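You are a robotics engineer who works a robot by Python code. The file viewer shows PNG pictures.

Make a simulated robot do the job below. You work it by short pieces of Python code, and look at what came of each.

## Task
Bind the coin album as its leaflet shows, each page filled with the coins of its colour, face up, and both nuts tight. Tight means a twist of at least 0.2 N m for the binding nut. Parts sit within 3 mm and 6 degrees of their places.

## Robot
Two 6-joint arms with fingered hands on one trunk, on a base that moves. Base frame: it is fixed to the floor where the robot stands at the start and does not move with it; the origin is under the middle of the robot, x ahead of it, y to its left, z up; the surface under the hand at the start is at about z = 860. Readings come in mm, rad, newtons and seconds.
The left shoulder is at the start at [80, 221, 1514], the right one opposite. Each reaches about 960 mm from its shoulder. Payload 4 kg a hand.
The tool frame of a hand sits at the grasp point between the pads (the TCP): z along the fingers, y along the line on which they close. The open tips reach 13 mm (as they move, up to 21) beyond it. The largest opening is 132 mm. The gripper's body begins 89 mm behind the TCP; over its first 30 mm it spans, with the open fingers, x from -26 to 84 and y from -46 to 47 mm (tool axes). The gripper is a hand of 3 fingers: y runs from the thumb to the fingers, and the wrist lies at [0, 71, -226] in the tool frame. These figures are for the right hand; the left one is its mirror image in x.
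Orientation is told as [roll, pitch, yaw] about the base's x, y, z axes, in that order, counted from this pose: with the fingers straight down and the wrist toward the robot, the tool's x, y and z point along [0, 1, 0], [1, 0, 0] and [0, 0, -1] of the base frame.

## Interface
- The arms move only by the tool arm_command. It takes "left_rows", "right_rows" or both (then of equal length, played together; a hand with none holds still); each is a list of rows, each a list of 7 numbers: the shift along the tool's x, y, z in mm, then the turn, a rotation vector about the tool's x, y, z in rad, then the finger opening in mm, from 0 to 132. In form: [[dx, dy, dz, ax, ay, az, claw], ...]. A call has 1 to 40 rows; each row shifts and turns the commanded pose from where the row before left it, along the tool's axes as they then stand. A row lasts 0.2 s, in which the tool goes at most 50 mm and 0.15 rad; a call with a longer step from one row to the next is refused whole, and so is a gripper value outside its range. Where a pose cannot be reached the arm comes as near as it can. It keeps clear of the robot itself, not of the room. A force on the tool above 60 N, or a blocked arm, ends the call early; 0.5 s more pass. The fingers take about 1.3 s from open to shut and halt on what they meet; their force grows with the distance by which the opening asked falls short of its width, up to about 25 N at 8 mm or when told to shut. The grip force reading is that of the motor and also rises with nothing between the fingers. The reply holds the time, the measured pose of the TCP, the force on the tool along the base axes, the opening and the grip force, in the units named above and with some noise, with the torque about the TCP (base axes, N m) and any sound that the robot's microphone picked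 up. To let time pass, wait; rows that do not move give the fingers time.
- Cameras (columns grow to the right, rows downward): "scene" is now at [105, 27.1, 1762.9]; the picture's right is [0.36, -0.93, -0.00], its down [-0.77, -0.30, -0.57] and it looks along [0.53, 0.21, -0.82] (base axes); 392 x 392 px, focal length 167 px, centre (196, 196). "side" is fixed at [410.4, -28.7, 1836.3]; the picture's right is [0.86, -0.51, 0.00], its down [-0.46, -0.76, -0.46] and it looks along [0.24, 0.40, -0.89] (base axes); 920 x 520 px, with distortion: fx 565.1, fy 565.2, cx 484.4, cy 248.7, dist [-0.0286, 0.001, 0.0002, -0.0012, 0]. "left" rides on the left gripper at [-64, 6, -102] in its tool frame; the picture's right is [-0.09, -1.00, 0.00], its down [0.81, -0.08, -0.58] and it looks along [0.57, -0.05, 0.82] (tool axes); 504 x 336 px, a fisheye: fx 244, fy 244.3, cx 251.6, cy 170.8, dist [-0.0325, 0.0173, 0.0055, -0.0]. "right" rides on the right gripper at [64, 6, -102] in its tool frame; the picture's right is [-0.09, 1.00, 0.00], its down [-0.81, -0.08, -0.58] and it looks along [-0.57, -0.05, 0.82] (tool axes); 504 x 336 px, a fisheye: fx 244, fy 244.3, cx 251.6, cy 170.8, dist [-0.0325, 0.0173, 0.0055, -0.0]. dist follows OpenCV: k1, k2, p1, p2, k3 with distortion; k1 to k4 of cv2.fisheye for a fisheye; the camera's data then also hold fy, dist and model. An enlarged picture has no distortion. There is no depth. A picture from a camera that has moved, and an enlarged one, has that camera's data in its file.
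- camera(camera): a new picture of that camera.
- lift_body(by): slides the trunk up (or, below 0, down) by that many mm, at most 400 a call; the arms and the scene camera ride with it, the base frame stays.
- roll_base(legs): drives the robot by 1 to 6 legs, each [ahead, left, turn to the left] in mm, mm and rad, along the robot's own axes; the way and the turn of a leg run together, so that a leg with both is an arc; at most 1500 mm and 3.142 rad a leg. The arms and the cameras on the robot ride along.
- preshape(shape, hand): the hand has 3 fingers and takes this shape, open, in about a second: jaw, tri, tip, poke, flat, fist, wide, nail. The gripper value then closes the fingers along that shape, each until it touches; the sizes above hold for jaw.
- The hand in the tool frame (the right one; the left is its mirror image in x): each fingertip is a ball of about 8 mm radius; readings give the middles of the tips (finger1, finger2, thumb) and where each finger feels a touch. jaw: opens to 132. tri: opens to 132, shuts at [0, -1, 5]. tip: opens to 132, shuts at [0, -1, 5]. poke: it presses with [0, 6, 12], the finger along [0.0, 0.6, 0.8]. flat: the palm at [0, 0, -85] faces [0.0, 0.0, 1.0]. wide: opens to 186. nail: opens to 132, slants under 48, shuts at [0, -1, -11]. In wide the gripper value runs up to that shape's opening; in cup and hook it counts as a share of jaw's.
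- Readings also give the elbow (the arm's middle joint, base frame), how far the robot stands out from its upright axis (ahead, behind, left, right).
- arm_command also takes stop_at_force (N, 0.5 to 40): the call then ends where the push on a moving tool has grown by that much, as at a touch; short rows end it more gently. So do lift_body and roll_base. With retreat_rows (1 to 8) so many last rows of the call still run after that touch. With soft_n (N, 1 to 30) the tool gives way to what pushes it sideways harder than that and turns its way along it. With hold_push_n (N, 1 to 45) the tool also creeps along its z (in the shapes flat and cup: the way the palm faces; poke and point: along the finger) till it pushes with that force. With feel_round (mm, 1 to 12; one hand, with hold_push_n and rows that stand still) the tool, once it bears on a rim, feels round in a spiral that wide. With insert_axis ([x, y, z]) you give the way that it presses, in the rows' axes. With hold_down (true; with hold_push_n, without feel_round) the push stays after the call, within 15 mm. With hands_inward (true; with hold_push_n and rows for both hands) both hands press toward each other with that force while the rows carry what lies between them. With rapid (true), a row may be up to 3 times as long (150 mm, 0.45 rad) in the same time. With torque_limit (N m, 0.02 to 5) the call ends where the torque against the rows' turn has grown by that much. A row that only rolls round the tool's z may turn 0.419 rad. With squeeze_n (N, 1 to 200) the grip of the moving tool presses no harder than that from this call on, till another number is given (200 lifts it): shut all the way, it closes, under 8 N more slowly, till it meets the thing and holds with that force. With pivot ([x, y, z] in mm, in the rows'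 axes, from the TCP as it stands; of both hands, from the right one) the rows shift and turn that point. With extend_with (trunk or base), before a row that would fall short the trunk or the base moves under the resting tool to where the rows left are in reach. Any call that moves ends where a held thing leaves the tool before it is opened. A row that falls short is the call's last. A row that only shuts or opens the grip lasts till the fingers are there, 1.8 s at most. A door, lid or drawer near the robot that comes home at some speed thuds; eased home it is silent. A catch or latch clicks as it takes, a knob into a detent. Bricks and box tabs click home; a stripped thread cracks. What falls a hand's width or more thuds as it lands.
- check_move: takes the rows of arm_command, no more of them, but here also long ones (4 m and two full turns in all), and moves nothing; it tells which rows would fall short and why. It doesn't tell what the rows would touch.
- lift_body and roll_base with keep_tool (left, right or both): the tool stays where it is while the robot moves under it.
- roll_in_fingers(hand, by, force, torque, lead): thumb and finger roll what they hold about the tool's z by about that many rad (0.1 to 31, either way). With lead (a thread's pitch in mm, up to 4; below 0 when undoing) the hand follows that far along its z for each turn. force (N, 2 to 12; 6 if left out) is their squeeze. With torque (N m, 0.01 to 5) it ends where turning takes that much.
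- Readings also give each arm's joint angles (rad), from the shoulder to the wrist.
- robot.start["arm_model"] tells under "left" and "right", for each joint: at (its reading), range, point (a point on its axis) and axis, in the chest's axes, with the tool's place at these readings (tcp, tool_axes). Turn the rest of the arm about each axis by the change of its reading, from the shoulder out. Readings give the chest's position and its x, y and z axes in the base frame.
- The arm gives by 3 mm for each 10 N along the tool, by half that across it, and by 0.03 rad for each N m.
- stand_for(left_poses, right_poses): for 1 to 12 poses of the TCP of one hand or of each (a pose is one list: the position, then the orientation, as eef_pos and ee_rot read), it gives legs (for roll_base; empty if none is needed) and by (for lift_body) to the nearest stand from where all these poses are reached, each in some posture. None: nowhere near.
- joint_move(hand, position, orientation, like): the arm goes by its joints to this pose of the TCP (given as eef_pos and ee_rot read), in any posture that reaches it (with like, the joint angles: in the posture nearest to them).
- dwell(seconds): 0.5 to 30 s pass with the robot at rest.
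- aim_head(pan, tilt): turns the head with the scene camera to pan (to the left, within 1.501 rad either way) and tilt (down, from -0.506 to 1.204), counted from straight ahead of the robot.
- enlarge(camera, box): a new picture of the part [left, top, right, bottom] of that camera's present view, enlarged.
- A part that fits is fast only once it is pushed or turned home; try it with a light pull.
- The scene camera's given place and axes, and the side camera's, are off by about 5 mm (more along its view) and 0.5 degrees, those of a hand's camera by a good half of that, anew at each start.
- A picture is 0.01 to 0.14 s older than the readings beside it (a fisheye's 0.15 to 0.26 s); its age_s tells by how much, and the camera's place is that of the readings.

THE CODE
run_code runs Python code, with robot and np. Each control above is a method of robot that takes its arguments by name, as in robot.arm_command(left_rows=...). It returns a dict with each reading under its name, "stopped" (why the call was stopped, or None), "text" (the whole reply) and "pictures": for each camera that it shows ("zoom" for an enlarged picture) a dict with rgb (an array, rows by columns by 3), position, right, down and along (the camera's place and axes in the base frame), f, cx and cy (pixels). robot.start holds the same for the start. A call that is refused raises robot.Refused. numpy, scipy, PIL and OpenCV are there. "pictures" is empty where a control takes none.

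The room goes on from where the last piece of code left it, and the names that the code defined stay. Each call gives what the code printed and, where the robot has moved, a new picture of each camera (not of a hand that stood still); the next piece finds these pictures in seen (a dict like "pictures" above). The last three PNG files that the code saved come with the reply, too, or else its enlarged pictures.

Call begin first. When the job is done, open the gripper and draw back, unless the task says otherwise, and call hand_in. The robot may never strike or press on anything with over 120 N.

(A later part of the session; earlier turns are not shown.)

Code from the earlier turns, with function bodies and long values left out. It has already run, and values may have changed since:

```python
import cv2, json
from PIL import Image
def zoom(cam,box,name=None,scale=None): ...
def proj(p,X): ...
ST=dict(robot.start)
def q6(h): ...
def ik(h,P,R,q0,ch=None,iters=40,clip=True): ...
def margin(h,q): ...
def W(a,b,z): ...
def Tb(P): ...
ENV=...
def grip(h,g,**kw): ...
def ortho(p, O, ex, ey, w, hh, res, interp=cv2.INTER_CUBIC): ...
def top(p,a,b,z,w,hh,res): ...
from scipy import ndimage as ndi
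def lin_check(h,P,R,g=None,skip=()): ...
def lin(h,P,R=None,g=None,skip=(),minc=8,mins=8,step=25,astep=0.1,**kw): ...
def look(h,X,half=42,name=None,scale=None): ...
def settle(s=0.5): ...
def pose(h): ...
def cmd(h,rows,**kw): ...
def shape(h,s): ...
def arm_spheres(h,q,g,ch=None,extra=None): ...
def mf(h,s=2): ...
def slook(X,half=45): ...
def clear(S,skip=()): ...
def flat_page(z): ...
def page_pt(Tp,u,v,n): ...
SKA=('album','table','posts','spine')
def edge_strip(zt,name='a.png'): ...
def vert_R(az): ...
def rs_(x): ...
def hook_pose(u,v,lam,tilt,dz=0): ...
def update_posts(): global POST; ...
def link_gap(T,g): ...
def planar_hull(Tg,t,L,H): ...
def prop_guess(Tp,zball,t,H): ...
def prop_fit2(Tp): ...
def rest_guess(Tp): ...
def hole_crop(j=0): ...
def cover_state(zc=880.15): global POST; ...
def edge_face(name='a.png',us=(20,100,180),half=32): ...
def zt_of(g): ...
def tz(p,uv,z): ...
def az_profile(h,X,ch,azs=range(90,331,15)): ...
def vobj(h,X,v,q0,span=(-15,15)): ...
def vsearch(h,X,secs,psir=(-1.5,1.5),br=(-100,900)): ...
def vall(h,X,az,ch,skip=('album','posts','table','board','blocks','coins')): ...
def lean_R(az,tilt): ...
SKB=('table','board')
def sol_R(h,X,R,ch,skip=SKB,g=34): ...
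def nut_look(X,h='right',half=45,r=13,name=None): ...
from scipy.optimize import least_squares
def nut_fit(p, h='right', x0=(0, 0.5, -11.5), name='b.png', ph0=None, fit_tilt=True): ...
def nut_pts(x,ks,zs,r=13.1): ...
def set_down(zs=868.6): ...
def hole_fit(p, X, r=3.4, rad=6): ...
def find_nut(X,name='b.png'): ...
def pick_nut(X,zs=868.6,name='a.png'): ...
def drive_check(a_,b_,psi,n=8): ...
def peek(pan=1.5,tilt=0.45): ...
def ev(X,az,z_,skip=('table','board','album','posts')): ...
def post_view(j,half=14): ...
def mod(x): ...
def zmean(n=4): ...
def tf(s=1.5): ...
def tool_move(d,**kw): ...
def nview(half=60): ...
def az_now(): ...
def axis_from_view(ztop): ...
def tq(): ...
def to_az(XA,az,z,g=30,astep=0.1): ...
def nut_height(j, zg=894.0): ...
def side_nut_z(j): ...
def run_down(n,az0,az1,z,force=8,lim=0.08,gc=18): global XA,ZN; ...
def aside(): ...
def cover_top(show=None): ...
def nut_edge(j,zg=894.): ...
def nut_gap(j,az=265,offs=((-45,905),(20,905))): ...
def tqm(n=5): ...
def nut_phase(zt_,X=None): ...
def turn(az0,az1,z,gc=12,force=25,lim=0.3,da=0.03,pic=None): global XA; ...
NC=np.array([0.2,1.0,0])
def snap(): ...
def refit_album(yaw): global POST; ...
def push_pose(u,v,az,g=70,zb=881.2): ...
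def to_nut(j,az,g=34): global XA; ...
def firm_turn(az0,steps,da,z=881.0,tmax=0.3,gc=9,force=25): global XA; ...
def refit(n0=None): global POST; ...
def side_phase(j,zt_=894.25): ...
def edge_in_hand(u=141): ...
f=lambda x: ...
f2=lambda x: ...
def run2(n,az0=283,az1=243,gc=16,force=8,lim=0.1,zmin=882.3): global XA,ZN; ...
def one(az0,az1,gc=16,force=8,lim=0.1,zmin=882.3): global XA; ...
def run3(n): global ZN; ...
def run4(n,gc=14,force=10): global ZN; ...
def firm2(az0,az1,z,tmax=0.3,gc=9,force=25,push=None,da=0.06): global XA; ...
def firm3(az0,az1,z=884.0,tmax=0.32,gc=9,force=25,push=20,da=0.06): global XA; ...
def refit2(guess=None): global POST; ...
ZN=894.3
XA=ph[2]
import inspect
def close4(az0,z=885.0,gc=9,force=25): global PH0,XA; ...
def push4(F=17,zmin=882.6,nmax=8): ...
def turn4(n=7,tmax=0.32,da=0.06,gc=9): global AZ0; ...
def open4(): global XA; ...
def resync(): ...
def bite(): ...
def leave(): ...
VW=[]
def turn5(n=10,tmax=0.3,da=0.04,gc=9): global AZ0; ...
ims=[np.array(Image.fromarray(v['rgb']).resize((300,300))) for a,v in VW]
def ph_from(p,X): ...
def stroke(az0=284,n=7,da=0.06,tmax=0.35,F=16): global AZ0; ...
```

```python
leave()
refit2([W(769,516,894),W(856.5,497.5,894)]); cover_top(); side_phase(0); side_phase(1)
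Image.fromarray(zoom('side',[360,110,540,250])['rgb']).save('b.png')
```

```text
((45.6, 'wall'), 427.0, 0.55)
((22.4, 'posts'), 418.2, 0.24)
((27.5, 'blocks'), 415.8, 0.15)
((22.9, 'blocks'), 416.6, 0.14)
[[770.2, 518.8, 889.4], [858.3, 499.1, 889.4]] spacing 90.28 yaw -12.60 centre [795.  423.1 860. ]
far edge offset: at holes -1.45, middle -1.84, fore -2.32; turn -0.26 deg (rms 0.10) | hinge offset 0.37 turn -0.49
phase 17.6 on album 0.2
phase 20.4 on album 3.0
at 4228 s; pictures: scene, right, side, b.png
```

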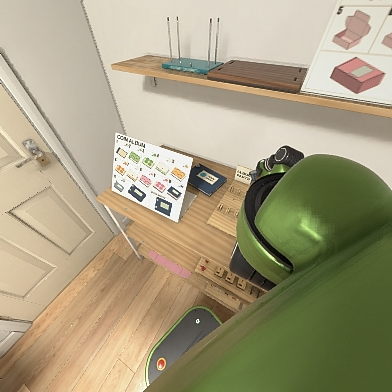

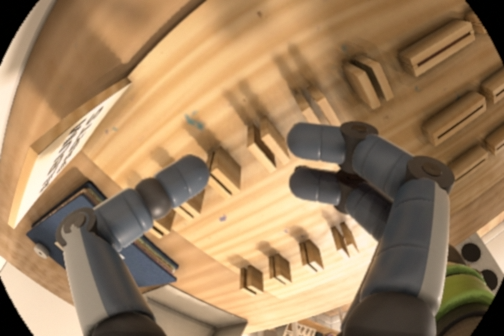

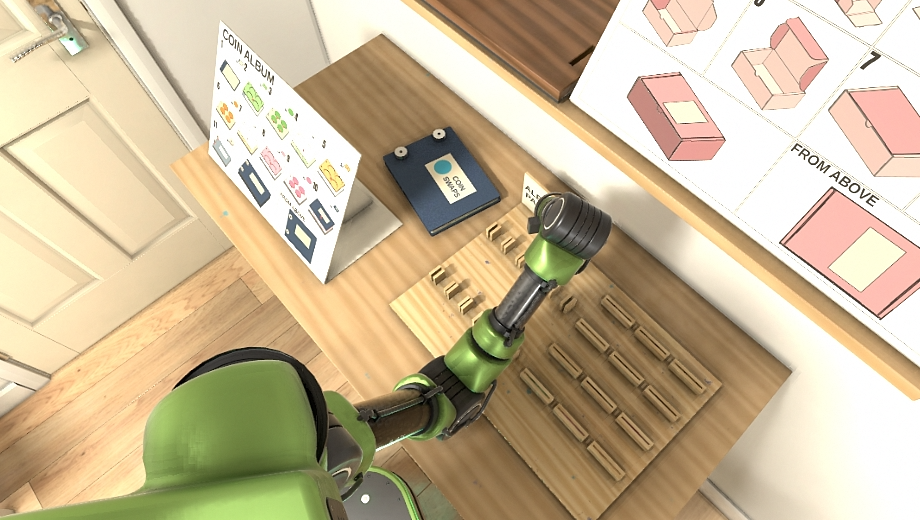

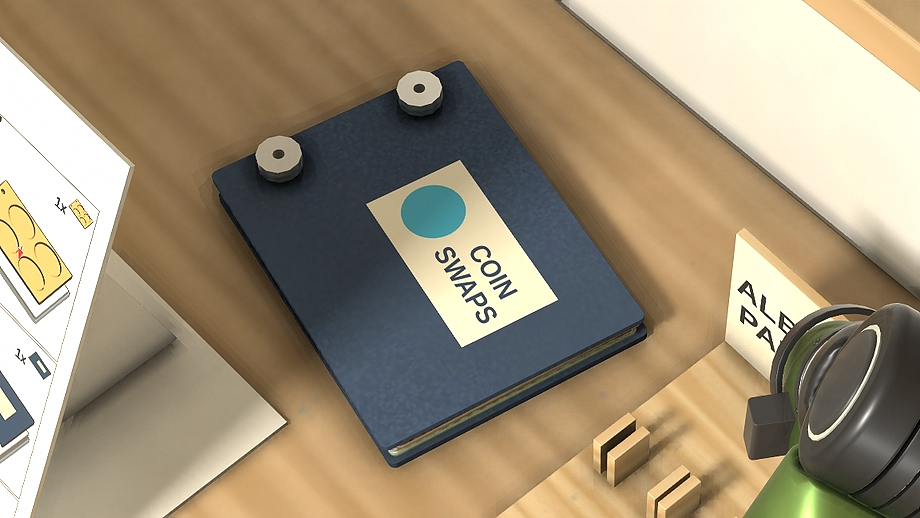

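```python
Tf=flat_page(872)
Image.fromarray(edge_strip(872)).save('a.png')
p=slook(page_pt(Tf,203,0,0),26); Image.fromarray(p['rgb']).save('b.png')
p=look('right',page_pt(Tf,203,0,0),75); Image.fromarray(p['rgb']).resize((900,900),Image.BICUBIC).save('c.png')
```

```text
at 4228 s; pictures: a.png, b.png, c.png
```

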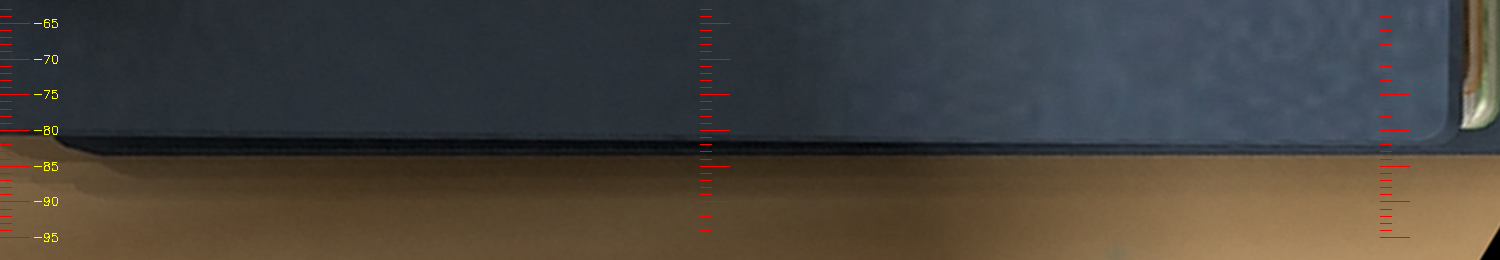

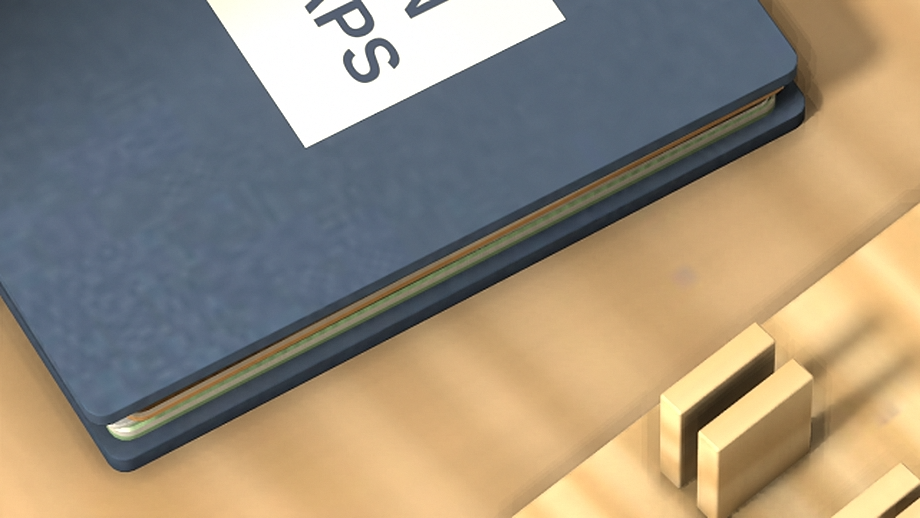

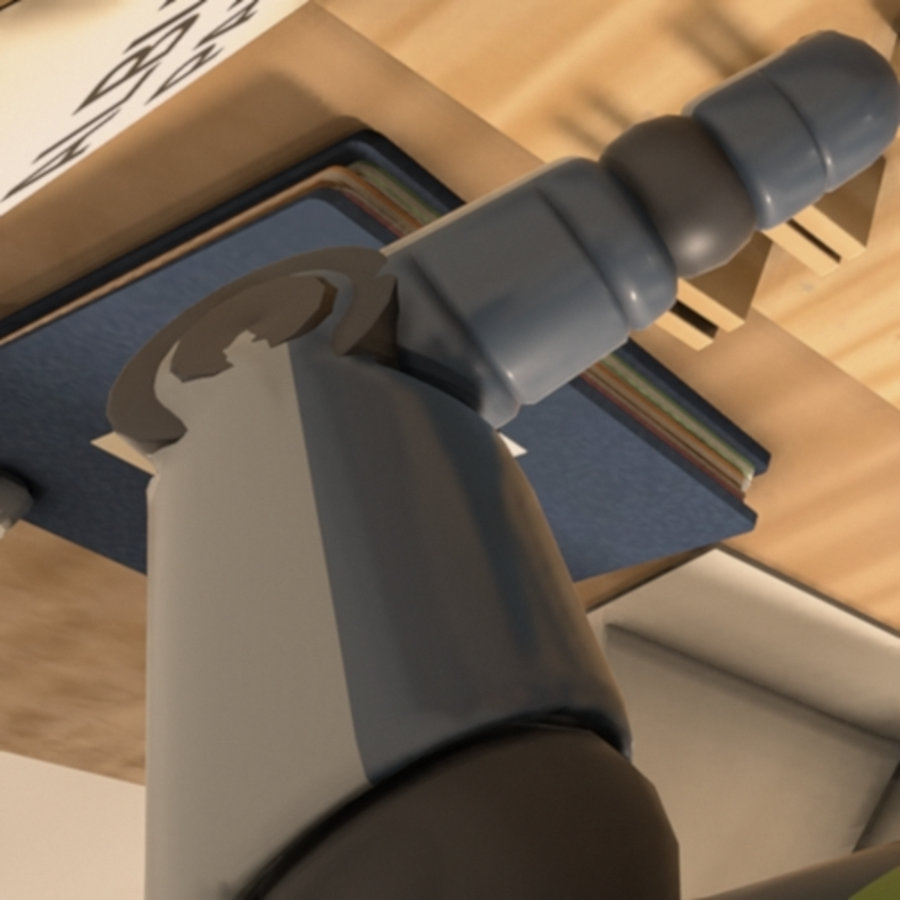

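```python
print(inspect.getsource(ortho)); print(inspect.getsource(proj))
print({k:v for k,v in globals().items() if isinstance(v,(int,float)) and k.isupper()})
Tf=flat_page(860)
ims=[]
for v in(-78,78):
    X=page_pt(Tf,200,v,12); p=slook(X,8); ims.append(p['rgb'])
Image.fromarray(np.vstack(ims)).save('a.png'); print(Tb(p['position']))
```

```text
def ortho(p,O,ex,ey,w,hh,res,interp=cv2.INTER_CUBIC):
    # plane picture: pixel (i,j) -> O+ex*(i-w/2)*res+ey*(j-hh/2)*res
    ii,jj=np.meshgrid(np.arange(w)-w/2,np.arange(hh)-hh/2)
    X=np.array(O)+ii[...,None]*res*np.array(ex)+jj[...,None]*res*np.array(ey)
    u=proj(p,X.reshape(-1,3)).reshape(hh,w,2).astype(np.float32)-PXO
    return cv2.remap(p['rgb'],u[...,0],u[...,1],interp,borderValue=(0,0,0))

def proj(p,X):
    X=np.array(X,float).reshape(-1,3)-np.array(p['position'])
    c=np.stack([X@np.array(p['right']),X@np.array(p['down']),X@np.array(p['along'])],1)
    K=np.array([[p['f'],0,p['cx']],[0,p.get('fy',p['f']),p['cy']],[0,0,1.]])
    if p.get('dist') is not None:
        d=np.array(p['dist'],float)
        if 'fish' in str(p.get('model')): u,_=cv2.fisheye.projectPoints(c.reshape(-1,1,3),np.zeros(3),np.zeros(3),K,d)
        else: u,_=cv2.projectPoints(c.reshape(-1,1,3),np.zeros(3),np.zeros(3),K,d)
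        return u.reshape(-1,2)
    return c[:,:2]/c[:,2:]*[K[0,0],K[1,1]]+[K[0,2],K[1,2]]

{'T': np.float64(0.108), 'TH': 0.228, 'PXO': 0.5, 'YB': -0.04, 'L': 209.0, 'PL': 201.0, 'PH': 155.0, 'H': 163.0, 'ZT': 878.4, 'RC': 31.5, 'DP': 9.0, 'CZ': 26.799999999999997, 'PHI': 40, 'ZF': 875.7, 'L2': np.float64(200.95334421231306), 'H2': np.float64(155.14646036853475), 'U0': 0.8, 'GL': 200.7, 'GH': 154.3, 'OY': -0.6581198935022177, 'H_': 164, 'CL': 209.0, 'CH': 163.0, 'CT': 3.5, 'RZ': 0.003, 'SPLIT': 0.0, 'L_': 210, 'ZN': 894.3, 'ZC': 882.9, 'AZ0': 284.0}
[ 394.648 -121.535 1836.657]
at 4228 s; pictures: a.png
```

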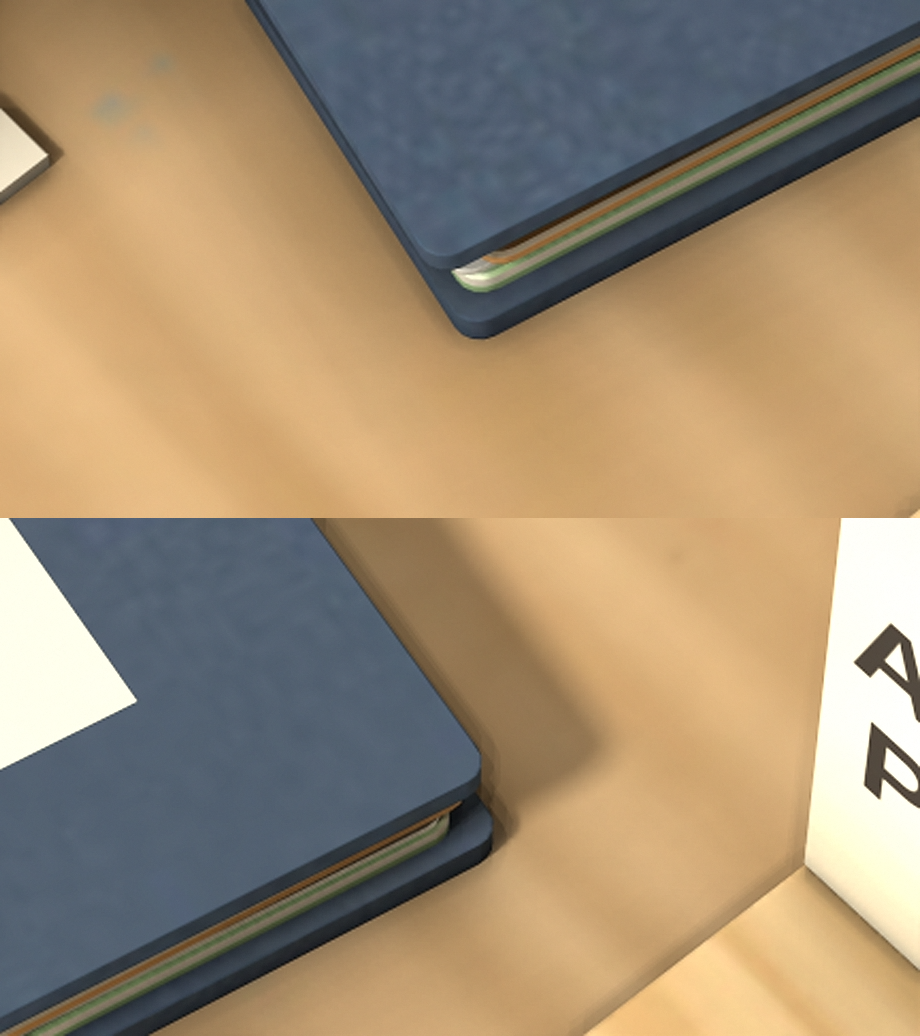

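```python
Tf=flat_page(860); yaw=-12.6
print(lin('right',W(770,240,935),vert_R(245),35,skip=SKB,step=20))
FV=[]
for u,v in((190,62),(110,62)):
    P=page_pt(Tf,u,v,55); R=vert_R(270+yaw); print(Tb(P).round(0),lin_check('right',P,R,70,SKA))
print(ENV.keys() if isinstance(ENV,dict) else ENV); print(SKA,SKB)
```

```text
((24.6, 'blocks'), 415.8, 0.13)
[836. 322. 915.] ((12.7, 'blocks'), 416.7, 0.16)
[853. 400. 915.] ((19.7, 'blocks'), 416.4, 0.16)
dict_keys(['table', 'board', 'coins', 'sign', 'shelf', 'wall', 'leafbase', 'strut', 'table2', 'album', 'wallR', 'wallL', 'posts', 'blocks', 'blocks1', 'table3'])
('album', 'table', 'posts', 'spine') ('table', 'board')
at 4229 s; pictures: scene, right, side
```

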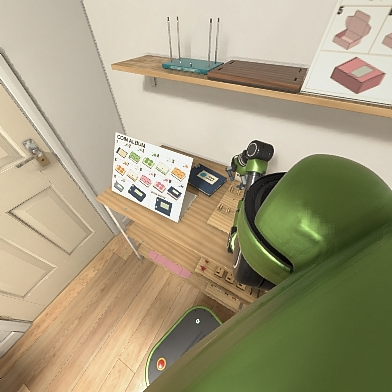

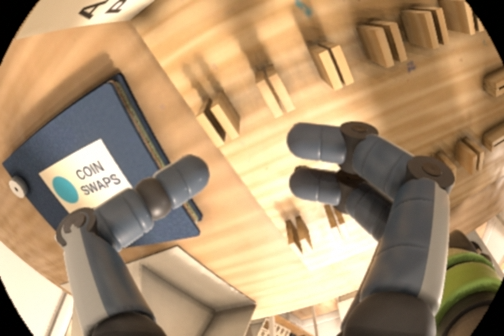

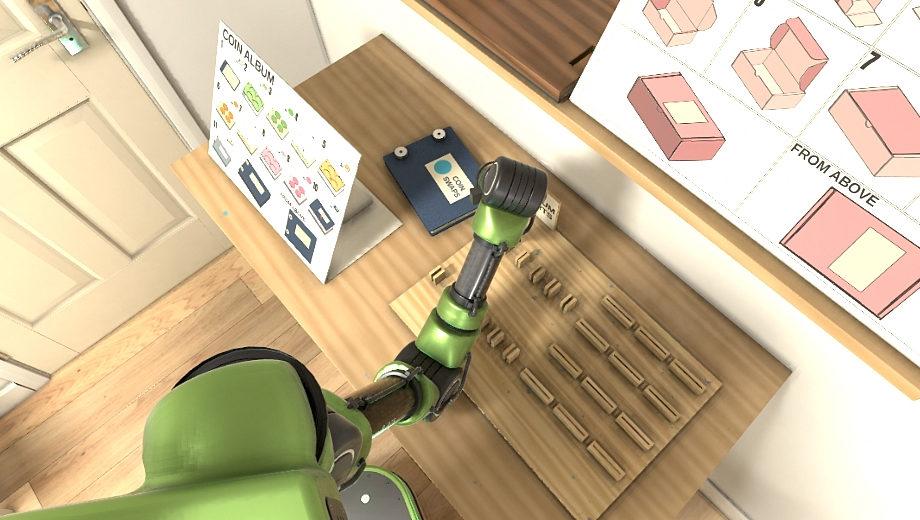

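```python
settle(); resync()
ims=[]; CV=[]
for v in(-76,76):
    X=page_pt(Tf,200,v,12); p=look('right',X,28); CV.append(p); ims.append(np.array(Image.fromarray(p['rgb']).resize((700,700),Image.BICUBIC)))
Image.fromarray(np.hstack(ims)).save('a.png'); print(Tf[1].T@(np.array(p['position'])-Tf[0]))
def fore_ortho(p,v,u=201,w=900,hh=600,res=0.05):
    # picture on the vertical plane of the fore edge
    im=ortho(p,page_pt(Tf,u,v,12),Tf[1][:,1],np.array([0,0,-1.]),w,hh,res).copy()
    for vv in range(int(v-w*res/2)+1,int(v+w*res/2)):
        i=int(round(w/2+(vv-v)/res)); im[:(24 if vv%5==0 else 10),i]=(255,0,0); im[-(24 if vv%5==0 else 10):,i]=(255,0,0)
        if vv%5==0: cv2.putText(im,str(vv),(i-10,38),0,0.45,(255,255,0))
    for zz in range(-2,27):
        j=int(round(hh/2-(zz-12)/res))
        if 0<=j<hh:
            im[j,:(24 if zz%5==0 else 10)]=(255,0,0)
            if zz%5==0: cv2.putText(im,str(860+zz),(26,j+4),0,0.45,(255,255,0))
    return im
Image.fromarray(np.hstack([fore_ortho(CV[0],-74,w=700),fore_ortho(CV[1],74,w=700)])).save('b.png')
```

```text
[306.831  74.726 174.65 ]
at 4232 s; pictures: scene, side, a.png, b.png
```

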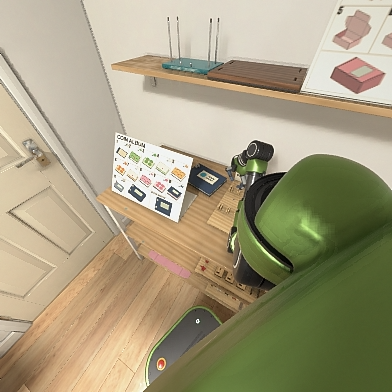

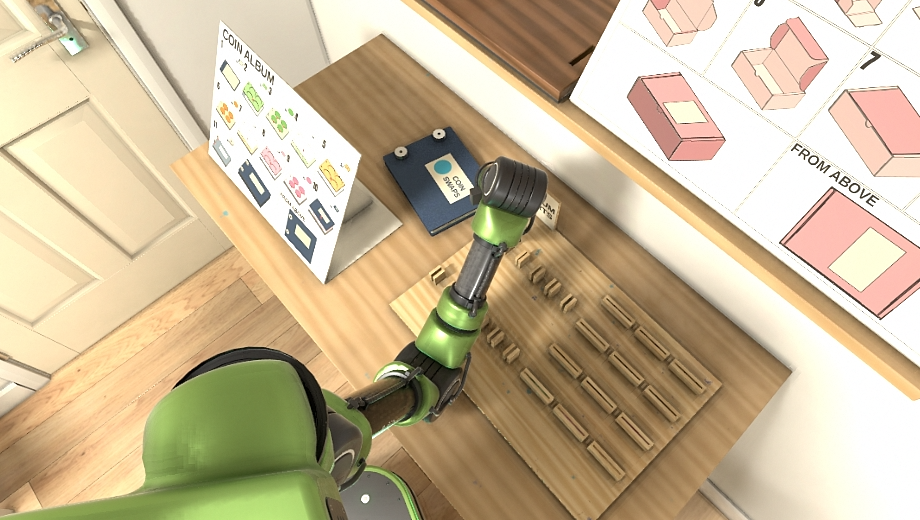

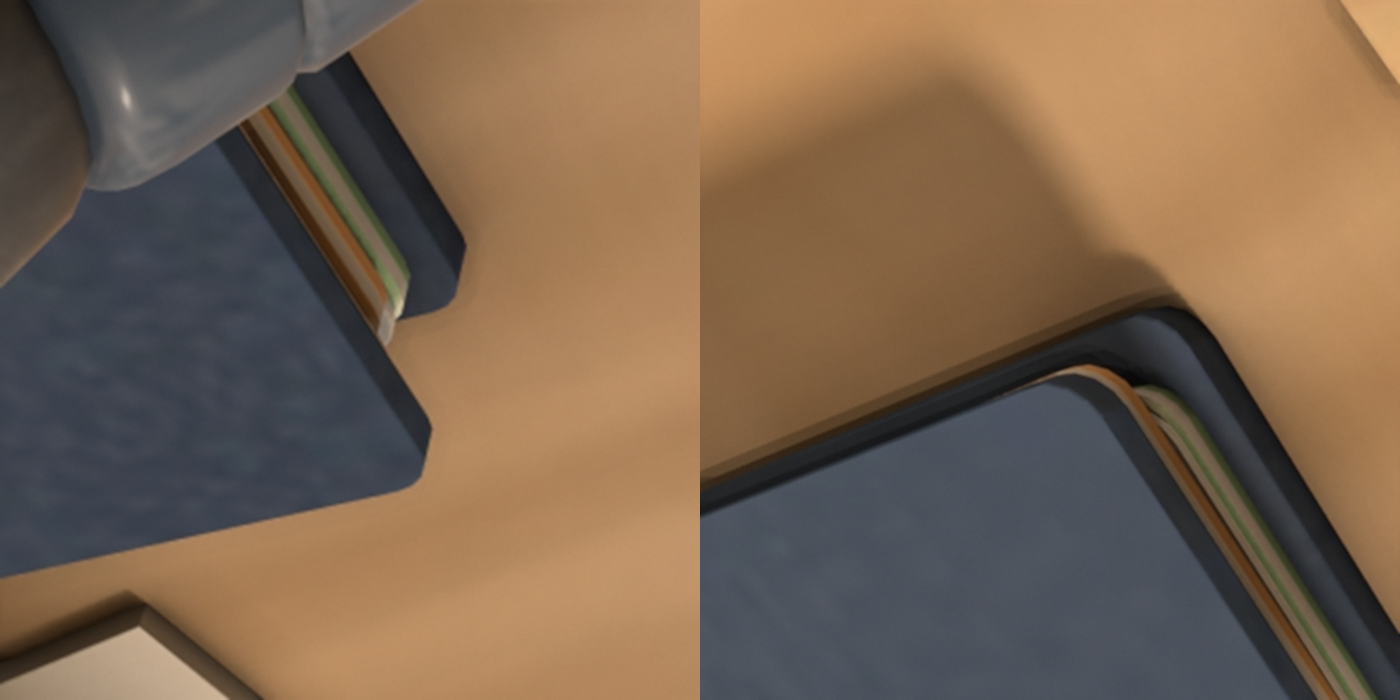

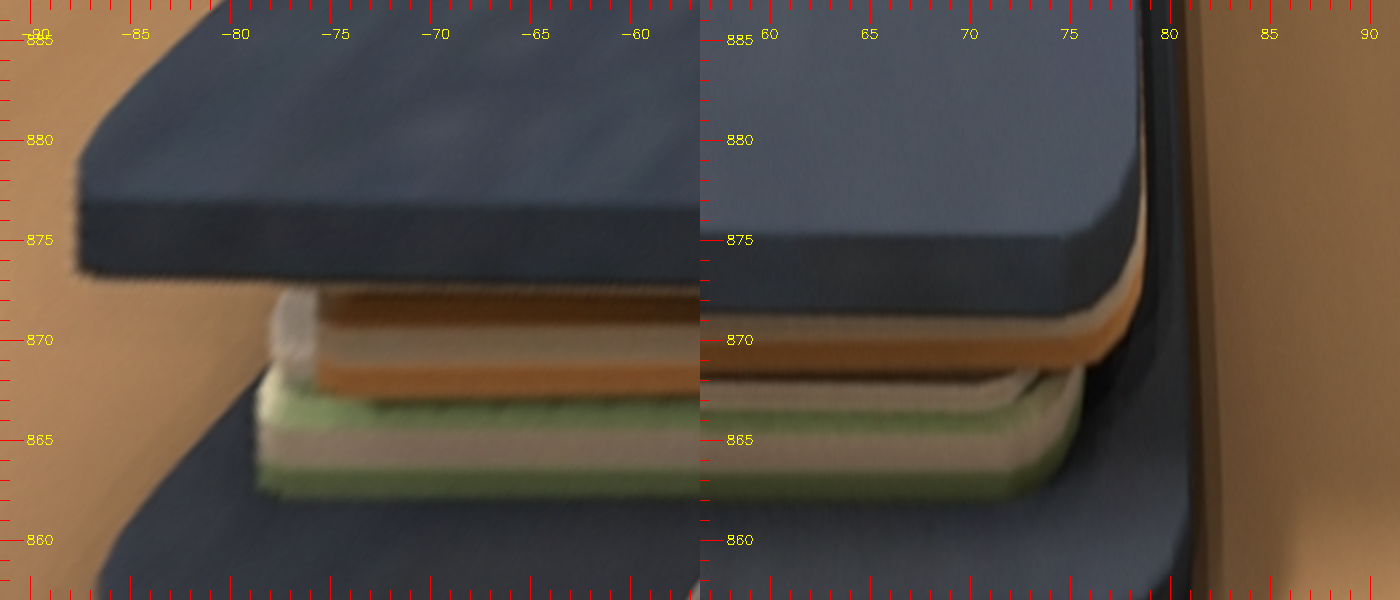

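```python
R=vert_R(240); C=page_pt(Tf,470,76,0); P=C-R@np.array([64,6,-102.]); P[2]=930; print(Tb(P),lin_check('right',P,R,35,SKB))
print(lin('right',P,R,35,skip=SKB,step=20)); settle(); resync()
CV=[look('right',page_pt(Tf,200,v,12),26) for v in(-76,76)]
print(Tf[1].T@(np.array(CV[0]['position'])-Tf[0]))
Image.fromarray(np.hstack([fore_ortho(CV[0],-74,w=700),fore_ortho(CV[1],74,w=700)])).save('b.png')
```

```text
[736.048  82.599 930.   ] ((24.6, 'blocks'), 413.3, 0.0)
Traceback (most recent call last):
  File "code435", line 2, in <module>
    print(lin('right',P,R,35,skip=SKB,step=20)); settle(); resync()
          ~~~^^^^^^^^^^^^^^^^^^^^^^^^^^^^^^^^^
  File "code41", line 12, in lin
    if c[0][0]<minc or c[1]<mins or c[2]<0.02: raise Exception('lin check %s'%(c,))
                                               ^^^^^^^^^^^^^^^^^^^^^^^^^^^^^^^^^^^^
Exception: lin check ((24.6, 'blocks'), 413.3, 0.0)
at 4232 s; pictures: none, as the robot has not moved
```

```python
best=[]
for u in(400,430,460,490):
  for az in(225,230,236,242,248):
    for v in(76,100):
        R=vert_R(az); C=page_pt(Tf,u,v,0); P=C-R@np.array([64,6,-102.]); P[2]=930; c=lin_check('right',P,R,35,SKB)
        if c[2]>0.06 and c[0][0]>15: best.append((u,v,az,c))
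for b in best: print(b)
```

```text
(400, 76, 225, ((22.9, 'blocks'), 412.2, 0.16))
(400, 100, 225, ((22.9, 'blocks'), 415.8, 0.16))
(400, 76, 230, ((22.9, 'blocks'), 412.5, 0.15))
(400, 100, 230, ((22.9, 'blocks'), 415.8, 0.15))
(400, 76, 236, ((22.9, 'blocks'), 413.0, 0.11))
(400, 100, 236, ((22.9, 'blocks'), 415.9, 0.13))
(400, 76, 242, ((22.9, 'blocks'), 413.6, 0.07))
(400, 100, 242, ((22.9, 'blocks'), 416.0, 0.09))
(430, 76, 225, ((22.9, 'blocks'), 411.9, 0.15))
(430, 100, 225, ((22.9, 'blocks'), 415.7, 0.15))
(430, 76, 230, ((22.9, 'blocks'), 412.2, 0.12))
(430, 100, 230, ((22.9, 'blocks'), 415.8, 0.14))
(430, 76, 236, ((22.9, 'blocks'), 412.8, 0.08))
(430, 100, 236, ((22.9, 'blocks'), 415.8, 0.1))
(460, 76, 225, ((22.9, 'blocks'), 411.8, 0.13))
(460, 100, 225, ((22.9, 'blocks'), 415.5, 0.14))
(460, 76, 230, ((22.9, 'blocks'), 412.2, 0.09))
(460, 100, 230, ((22.9, 'blocks'), 415.7, 0.11))
(460, 100, 236, ((22.9, 'blocks'), 415.8, 0.07))
(490, 76, 225, ((22.9, 'blocks'), 411.8, 0.1))
(490, 100, 225, ((22.9, 'blocks'), 415.4, 0.12))
(490, 100, 230, ((22.9, 'blocks'), 415.6, 0.08))
at 4232 s; pictures: none, as the robot has not moved
```

```python
R=vert_R(225); C=page_pt(Tf,460,80,0); P=C-R@np.array([64,6,-102.]); P[2]=930
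print(lin('right',P,R,35,skip=SKB,step=20)); settle(); resync()
CV=[look('right',page_pt(Tf,200,v,12),26) for v in(-76,76)]
print(Tf[1].T@(np.array(CV[0]['position'])-Tf[0]))
Image.fromarray(np.hstack([fore_ortho(CV[0],-74,w=700),fore_ortho(CV[1],74,w=700)])).save('b.png')
```

```text
((22.9, 'blocks'), 412.5, 0.13)
[457.317  75.755 167.757]
at 4237 s; pictures: scene, right, side, b.png
```

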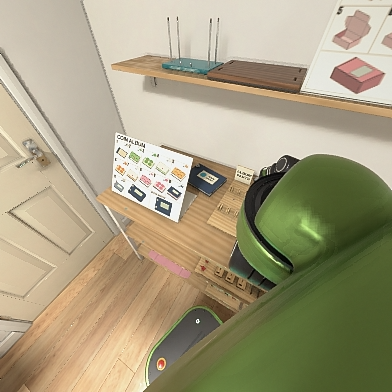

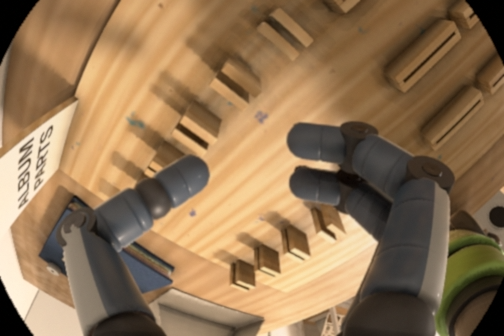

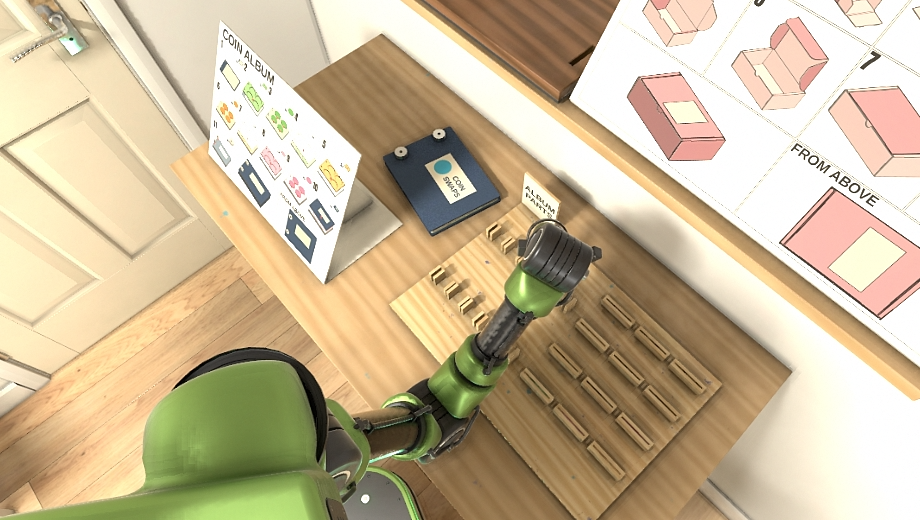

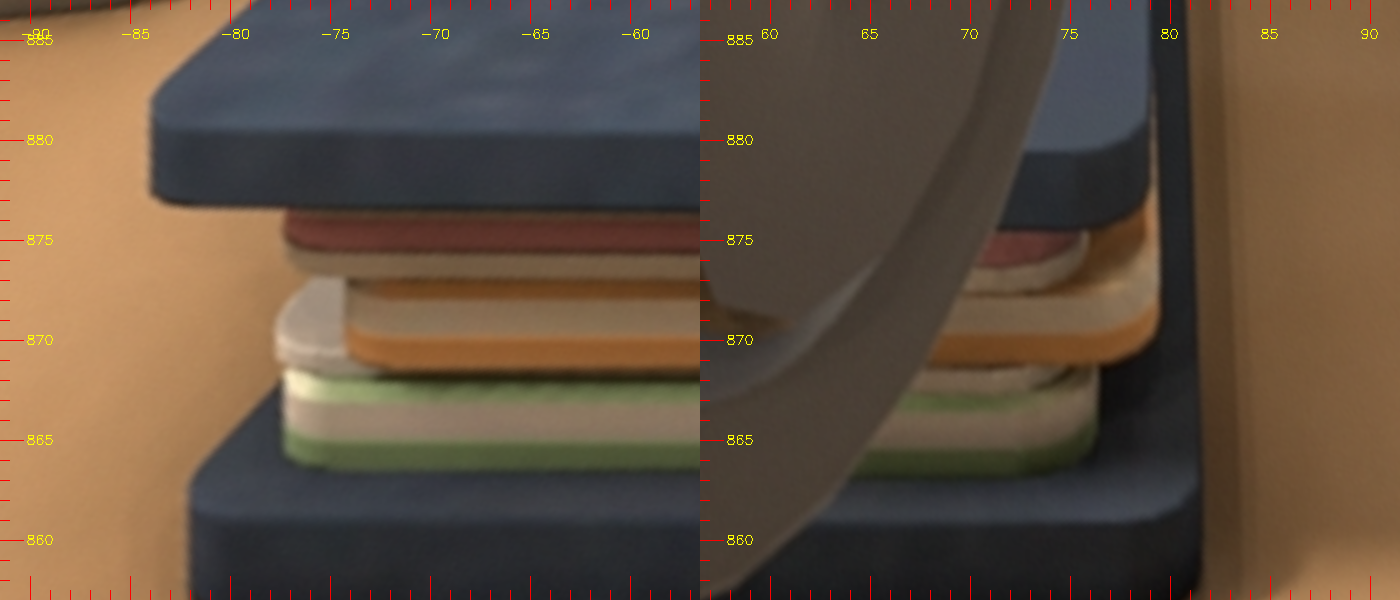

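```python
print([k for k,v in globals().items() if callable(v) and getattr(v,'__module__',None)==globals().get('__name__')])
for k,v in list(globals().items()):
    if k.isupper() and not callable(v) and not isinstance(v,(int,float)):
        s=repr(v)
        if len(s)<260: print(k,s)
import os; print(sorted(os.listdir('.')))
```

```text
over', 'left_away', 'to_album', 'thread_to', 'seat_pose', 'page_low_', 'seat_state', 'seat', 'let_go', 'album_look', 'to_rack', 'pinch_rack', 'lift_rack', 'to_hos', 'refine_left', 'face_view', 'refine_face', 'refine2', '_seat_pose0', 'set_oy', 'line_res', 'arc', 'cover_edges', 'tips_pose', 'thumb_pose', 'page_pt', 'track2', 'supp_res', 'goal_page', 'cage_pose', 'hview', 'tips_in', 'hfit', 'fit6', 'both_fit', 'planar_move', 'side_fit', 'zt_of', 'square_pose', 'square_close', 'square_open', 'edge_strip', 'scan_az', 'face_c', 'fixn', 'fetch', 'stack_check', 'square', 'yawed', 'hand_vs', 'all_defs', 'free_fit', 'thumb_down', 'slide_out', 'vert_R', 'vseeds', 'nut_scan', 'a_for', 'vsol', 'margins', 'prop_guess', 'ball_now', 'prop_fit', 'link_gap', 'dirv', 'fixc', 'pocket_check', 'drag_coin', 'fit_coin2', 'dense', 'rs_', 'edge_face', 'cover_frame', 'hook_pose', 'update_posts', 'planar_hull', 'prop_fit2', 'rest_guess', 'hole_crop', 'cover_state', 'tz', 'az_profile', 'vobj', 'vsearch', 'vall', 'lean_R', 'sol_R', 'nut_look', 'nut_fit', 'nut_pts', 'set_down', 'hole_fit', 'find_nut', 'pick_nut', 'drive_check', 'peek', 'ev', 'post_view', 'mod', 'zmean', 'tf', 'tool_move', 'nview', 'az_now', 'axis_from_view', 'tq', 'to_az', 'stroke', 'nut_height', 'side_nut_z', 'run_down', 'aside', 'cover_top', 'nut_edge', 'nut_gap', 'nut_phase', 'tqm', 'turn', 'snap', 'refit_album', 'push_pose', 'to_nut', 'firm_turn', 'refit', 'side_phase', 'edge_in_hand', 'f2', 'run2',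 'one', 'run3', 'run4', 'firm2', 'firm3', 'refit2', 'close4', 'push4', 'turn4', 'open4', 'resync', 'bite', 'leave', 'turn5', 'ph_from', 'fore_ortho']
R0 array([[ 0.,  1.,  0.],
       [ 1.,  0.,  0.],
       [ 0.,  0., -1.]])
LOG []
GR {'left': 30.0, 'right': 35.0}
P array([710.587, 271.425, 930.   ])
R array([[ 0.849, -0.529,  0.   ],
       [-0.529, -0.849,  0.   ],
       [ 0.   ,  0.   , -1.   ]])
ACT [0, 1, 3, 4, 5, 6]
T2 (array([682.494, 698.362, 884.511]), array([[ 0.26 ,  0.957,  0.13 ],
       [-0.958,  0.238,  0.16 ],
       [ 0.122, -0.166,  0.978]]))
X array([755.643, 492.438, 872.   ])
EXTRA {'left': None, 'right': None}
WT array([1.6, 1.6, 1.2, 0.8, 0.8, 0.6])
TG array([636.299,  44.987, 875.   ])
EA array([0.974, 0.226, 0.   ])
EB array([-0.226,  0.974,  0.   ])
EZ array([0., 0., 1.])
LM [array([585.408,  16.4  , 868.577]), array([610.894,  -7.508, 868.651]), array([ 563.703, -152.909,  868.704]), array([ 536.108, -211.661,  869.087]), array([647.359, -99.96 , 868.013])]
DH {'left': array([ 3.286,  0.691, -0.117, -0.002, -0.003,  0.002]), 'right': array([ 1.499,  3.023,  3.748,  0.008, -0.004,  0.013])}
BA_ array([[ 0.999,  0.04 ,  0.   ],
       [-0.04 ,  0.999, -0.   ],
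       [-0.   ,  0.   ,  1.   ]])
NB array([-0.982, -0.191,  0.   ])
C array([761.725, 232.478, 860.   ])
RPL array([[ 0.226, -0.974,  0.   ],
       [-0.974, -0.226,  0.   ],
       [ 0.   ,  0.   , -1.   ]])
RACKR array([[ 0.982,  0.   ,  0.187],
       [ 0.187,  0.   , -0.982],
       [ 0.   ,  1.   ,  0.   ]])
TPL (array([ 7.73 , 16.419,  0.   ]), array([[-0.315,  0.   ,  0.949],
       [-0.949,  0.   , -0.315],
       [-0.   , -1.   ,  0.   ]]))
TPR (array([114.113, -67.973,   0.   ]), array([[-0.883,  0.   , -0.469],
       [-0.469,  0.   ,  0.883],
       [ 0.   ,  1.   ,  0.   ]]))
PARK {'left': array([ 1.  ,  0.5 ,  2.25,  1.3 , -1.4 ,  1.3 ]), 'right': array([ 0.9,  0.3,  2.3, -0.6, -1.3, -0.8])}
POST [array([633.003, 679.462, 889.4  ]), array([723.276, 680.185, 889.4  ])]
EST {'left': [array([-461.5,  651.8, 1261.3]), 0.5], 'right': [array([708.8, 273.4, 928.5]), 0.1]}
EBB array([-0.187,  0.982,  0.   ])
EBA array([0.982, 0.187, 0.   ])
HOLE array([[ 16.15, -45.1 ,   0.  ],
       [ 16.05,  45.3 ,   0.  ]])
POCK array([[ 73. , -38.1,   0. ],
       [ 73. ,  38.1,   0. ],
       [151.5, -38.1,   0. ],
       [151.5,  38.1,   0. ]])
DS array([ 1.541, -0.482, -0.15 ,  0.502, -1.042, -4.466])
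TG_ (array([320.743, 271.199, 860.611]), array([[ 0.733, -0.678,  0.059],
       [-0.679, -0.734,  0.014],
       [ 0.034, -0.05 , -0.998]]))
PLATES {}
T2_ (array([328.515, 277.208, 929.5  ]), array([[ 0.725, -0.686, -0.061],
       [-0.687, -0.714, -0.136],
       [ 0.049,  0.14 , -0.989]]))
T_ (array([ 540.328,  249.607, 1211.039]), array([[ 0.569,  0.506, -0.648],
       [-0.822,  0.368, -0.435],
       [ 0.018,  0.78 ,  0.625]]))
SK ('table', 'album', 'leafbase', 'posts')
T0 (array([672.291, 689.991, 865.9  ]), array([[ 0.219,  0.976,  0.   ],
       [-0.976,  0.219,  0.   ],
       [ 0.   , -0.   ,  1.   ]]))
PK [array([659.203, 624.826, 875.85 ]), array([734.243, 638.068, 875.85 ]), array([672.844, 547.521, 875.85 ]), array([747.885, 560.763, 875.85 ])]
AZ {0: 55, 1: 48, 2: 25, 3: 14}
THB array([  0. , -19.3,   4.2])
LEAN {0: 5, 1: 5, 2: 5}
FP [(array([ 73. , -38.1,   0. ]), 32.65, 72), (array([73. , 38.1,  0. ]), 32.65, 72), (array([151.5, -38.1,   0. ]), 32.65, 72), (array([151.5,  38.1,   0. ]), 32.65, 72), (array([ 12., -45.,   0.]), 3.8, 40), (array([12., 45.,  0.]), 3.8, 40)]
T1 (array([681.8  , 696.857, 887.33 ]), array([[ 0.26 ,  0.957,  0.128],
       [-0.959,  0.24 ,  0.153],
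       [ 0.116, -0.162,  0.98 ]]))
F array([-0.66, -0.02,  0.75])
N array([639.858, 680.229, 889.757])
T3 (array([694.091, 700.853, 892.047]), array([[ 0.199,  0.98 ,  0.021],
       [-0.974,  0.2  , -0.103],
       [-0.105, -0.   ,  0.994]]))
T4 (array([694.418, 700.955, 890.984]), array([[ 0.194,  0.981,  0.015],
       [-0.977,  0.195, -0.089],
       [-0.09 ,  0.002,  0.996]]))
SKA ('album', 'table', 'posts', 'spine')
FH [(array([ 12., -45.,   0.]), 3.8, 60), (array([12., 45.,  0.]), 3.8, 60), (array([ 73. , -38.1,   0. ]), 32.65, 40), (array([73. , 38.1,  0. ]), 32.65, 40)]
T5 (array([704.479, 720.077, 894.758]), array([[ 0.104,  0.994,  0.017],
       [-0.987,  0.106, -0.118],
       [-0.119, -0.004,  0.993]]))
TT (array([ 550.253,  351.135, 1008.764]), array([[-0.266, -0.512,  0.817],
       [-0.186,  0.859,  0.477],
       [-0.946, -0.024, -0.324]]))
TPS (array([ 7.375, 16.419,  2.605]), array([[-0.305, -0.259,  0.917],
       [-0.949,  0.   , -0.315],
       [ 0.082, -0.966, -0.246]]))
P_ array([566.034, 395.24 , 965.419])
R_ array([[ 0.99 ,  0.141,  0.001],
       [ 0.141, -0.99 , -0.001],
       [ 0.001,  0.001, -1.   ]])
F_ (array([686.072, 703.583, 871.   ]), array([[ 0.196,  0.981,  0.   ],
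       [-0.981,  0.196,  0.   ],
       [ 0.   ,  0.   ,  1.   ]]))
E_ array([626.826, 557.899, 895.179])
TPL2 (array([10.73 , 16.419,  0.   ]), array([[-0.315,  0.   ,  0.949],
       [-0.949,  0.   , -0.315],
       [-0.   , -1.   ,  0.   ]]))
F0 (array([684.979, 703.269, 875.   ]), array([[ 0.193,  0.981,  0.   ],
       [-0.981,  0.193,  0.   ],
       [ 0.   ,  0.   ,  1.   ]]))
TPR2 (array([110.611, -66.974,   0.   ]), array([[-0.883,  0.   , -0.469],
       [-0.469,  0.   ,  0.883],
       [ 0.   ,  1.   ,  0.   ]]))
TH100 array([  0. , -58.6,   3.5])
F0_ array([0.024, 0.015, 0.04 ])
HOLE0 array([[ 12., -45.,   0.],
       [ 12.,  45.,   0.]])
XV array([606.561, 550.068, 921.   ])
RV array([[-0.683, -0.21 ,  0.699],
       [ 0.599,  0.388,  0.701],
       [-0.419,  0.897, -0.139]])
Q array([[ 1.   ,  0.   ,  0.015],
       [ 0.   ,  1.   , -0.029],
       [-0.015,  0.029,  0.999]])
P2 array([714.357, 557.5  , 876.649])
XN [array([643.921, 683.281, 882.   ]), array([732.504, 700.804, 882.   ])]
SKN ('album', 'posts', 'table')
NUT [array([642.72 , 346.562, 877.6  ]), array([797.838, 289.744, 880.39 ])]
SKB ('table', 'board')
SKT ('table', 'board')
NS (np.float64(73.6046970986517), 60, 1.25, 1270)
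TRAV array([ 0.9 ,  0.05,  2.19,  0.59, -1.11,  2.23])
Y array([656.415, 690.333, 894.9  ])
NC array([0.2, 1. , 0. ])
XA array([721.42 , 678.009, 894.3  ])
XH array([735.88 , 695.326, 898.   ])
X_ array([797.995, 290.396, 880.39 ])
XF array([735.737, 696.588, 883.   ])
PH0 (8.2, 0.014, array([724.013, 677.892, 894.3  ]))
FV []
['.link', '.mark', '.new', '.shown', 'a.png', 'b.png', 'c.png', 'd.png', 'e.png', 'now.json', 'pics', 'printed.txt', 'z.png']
at 4237 s; pictures: none, as the robot has not moved
```

```python
print(lin('right',[*pose('right')[0][:2],945],None,35,skip=SKB,step=10))
shape('right','jaw'); grip('right',70); settle(); resync(); print(ST['right_fingertips'])
TIP=np.array(ST['right_fingertips']); 
def far_pose(u,v,zb,az=257.4):
    R=vert_R(az); return page_pt(flat_page(zb),u,v,0)-R@TIP[1],R
print(lin('right',W(770,240,945),vert_R(245),70,skip=SKB,step=20))
P,R=far_pose(170,97,925); print(Tb(P),lin_check('right',P,R,70,SKB))
q=q6('right')
for zb in(925,900,873.3):
    P,R=far_pose(170,97,zb); q,e=ik('right',P,R,q,clip=False); print(zb,e,margin('right',q),clear(arm_spheres('right',q,70),SKA))
```

```text
((29.6, 'blocks'), 413.3, 0.09)
[[11.5, 43.4, 5.3], [-11.4, 42.2, 5.0], [-0.1, -45.3, 4.0]]
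((38.5, 'blocks'), 415.0, 0.09)
[894.765 372.287 930.   ] ((10.3, 'sign'), 417.9, 0.15)
925 1.0034774530960467e-07 0.41610063849266954 (12.2, 'wall')
900 3.5212939488750673e-06 0.4616629242241794 (12.2, 'wall')
873.3 5.127744188379986e-06 0.5128523096974191 (12.2, 'wall')
at 4246 s; pictures: scene, right, side
```

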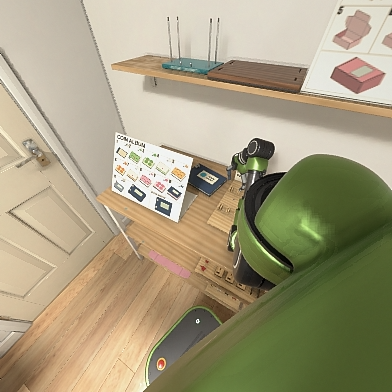

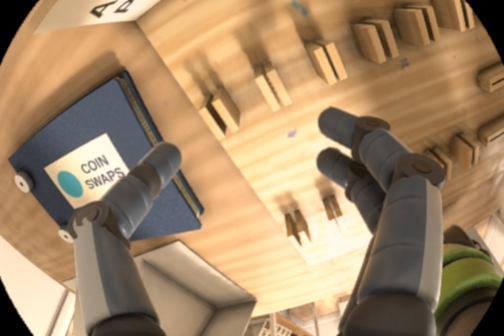

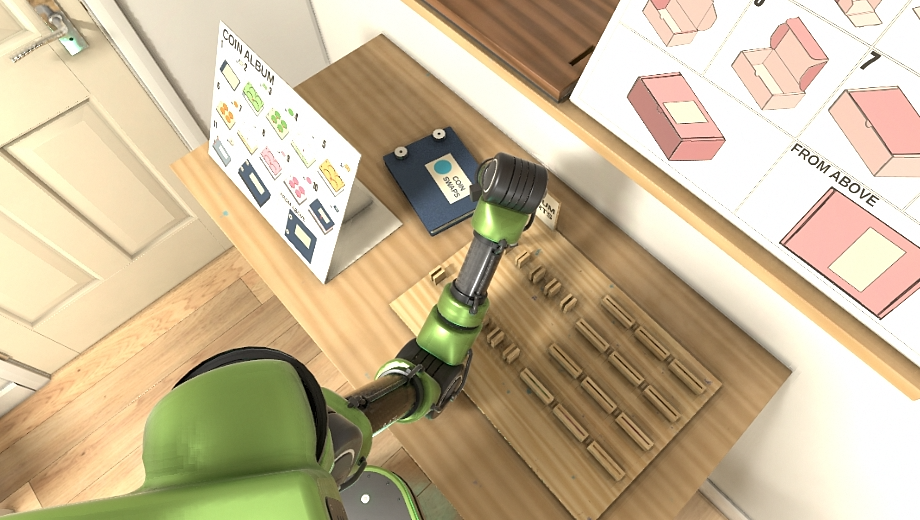

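```python
q=q6('right')
for g in(20,36):
  for az in(258,264,270):
    for u in(140,150,160,170):
        R=vert_R(az); P=page_pt(flat_page(873.3),u,92,0)-R@np.array([-11.4,g/2+7.5,5]); q,e=ik('right',P,R,q,clip=False); S=arm_spheres('right',q,g)
        th=(P+R@np.array([0,-g/2-10,4])-Tf[0])@Tf[1]
        print(g,az,u,'wall',clear(S,[k for k in ENV if k!='wall']),'sign',clear(S,[k for k in ENV if k!='sign']),'thumb v %.1f'%th[1],round(margin('right',q),2))
```

```text
20 258 140 wall (15.8, 'wall') sign (57.6, 'sign') thumb v 103.0 0.51
20 258 150 wall (18.0, 'wall') sign (47.6, 'sign') thumb v 103.0 0.49
20 258 160 wall (20.2, 'wall') sign (37.7, 'sign') thumb v 103.0 0.47
20 258 170 wall (22.4, 'wall') sign (27.8, 'sign') thumb v 103.0 0.46
20 264 140 wall (15.7, 'wall') sign (60.0, 'sign') thumb v 99.0 0.47
20 264 150 wall (17.9, 'wall') sign (50.0, 'sign') thumb v 99.0 0.45
20 264 160 wall (20.1, 'wall') sign (40.1, 'sign') thumb v 99.0 0.43
20 264 170 wall (22.2, 'wall') sign (30.1, 'sign') thumb v 99.0 0.41
20 270 140 wall (16.5, 'wall') sign (61.4, 'sign') thumb v 94.9 0.42
20 270 150 wall (18.6, 'wall') sign (51.7, 'sign') thumb v 94.9 0.4
20 270 160 wall (20.8, 'wall') sign (42.0, 'sign') thumb v 94.9 0.38
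20 270 170 wall (23.0, 'wall') sign (32.5, 'sign') thumb v 94.9 0.36
36 258 140 wall (14.2, 'wall') sign (61.9, 'sign') thumb v 102.8 0.53
36 258 150 wall (16.4, 'wall') sign (52.0, 'sign') thumb v 102.8 0.51
36 258 160 wall (18.5, 'wall') sign (42.0, 'sign') thumb v 102.8 0.49
36 258 170 wall (20.7, 'wall') sign (32.1, 'sign') thumb v 102.8 0.47
36 264 140 wall (14.9, 'wall') sign (64.4, 'sign') thumb v 97.2 0.48
36 264 150 wall (17.0, 'wall') sign (54.4, 'sign') thumb v 97.2 0.46
36 264 160 wall (19.2, 'wall') sign (44.4, 'sign') thumb v 97.2 0.44
36 264 170 wall (21.4, 'wall') sign (34.5, 'sign') thumb v 97.2 0.42
36 270 140 wall (16.5, 'wall') sign (65.8, 'sign') thumb v 91.5 0.44
36 270 150 wall (18.6, 'wall') sign (56.0, 'sign') thumb v 91.5 0.42
36 270 160 wall (20.8, 'wall') sign (46.4, 'sign') thumb v 91.5 0.4
36 270 170 wall (23.0, 'wall') sign (36.8, 'sign') thumb v 91.5 0.38
at 4246 s; pictures: none, as the robot has not moved
```

```python
grip('right',24); settle(); TIP=np.mean([np.array(settle()['right_fingertips']) for i in range(3)],0); print(TIP)
print(lin('right',W(800,370,940),vert_R(258),24,skip=SKB,step=20))
P,R=far_pose(174,90,900,262); print(lin('right',P+[0,0,15],R,24,skip=SKA,step=10,stop_at_force=3)); print(lin('right',P,R,24,skip=SKA,step=10,stop_at_force=3)); settle(); resync()
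def far_view(u=174,half=50):
    p=look('right',page_pt(Tf,u,80,12),half); return p
p=far_view(); print(Tf[1].T@(np.array(p['position'])-Tf[0]),mf('right',1)); Image.fromarray(p['rgb']).resize((900,900),Image.BICUBIC).save('a.png')
```

```text
[[ 11.7  20.1   5.8]
 [-12.2  20.3   5.4]
 [  0.  -20.    4.4]]
((35.2, 'blocks'), 417.1, 0.14)
((23.8, 'wall'), 421.9, 0.27)
((23.8, 'wall'), 431.4, 0.36)
[155.028 162.638 143.866] [ 0.066  0.108 -0.11 ]
at 4261 s; pictures: scene, right, side, a.png
```

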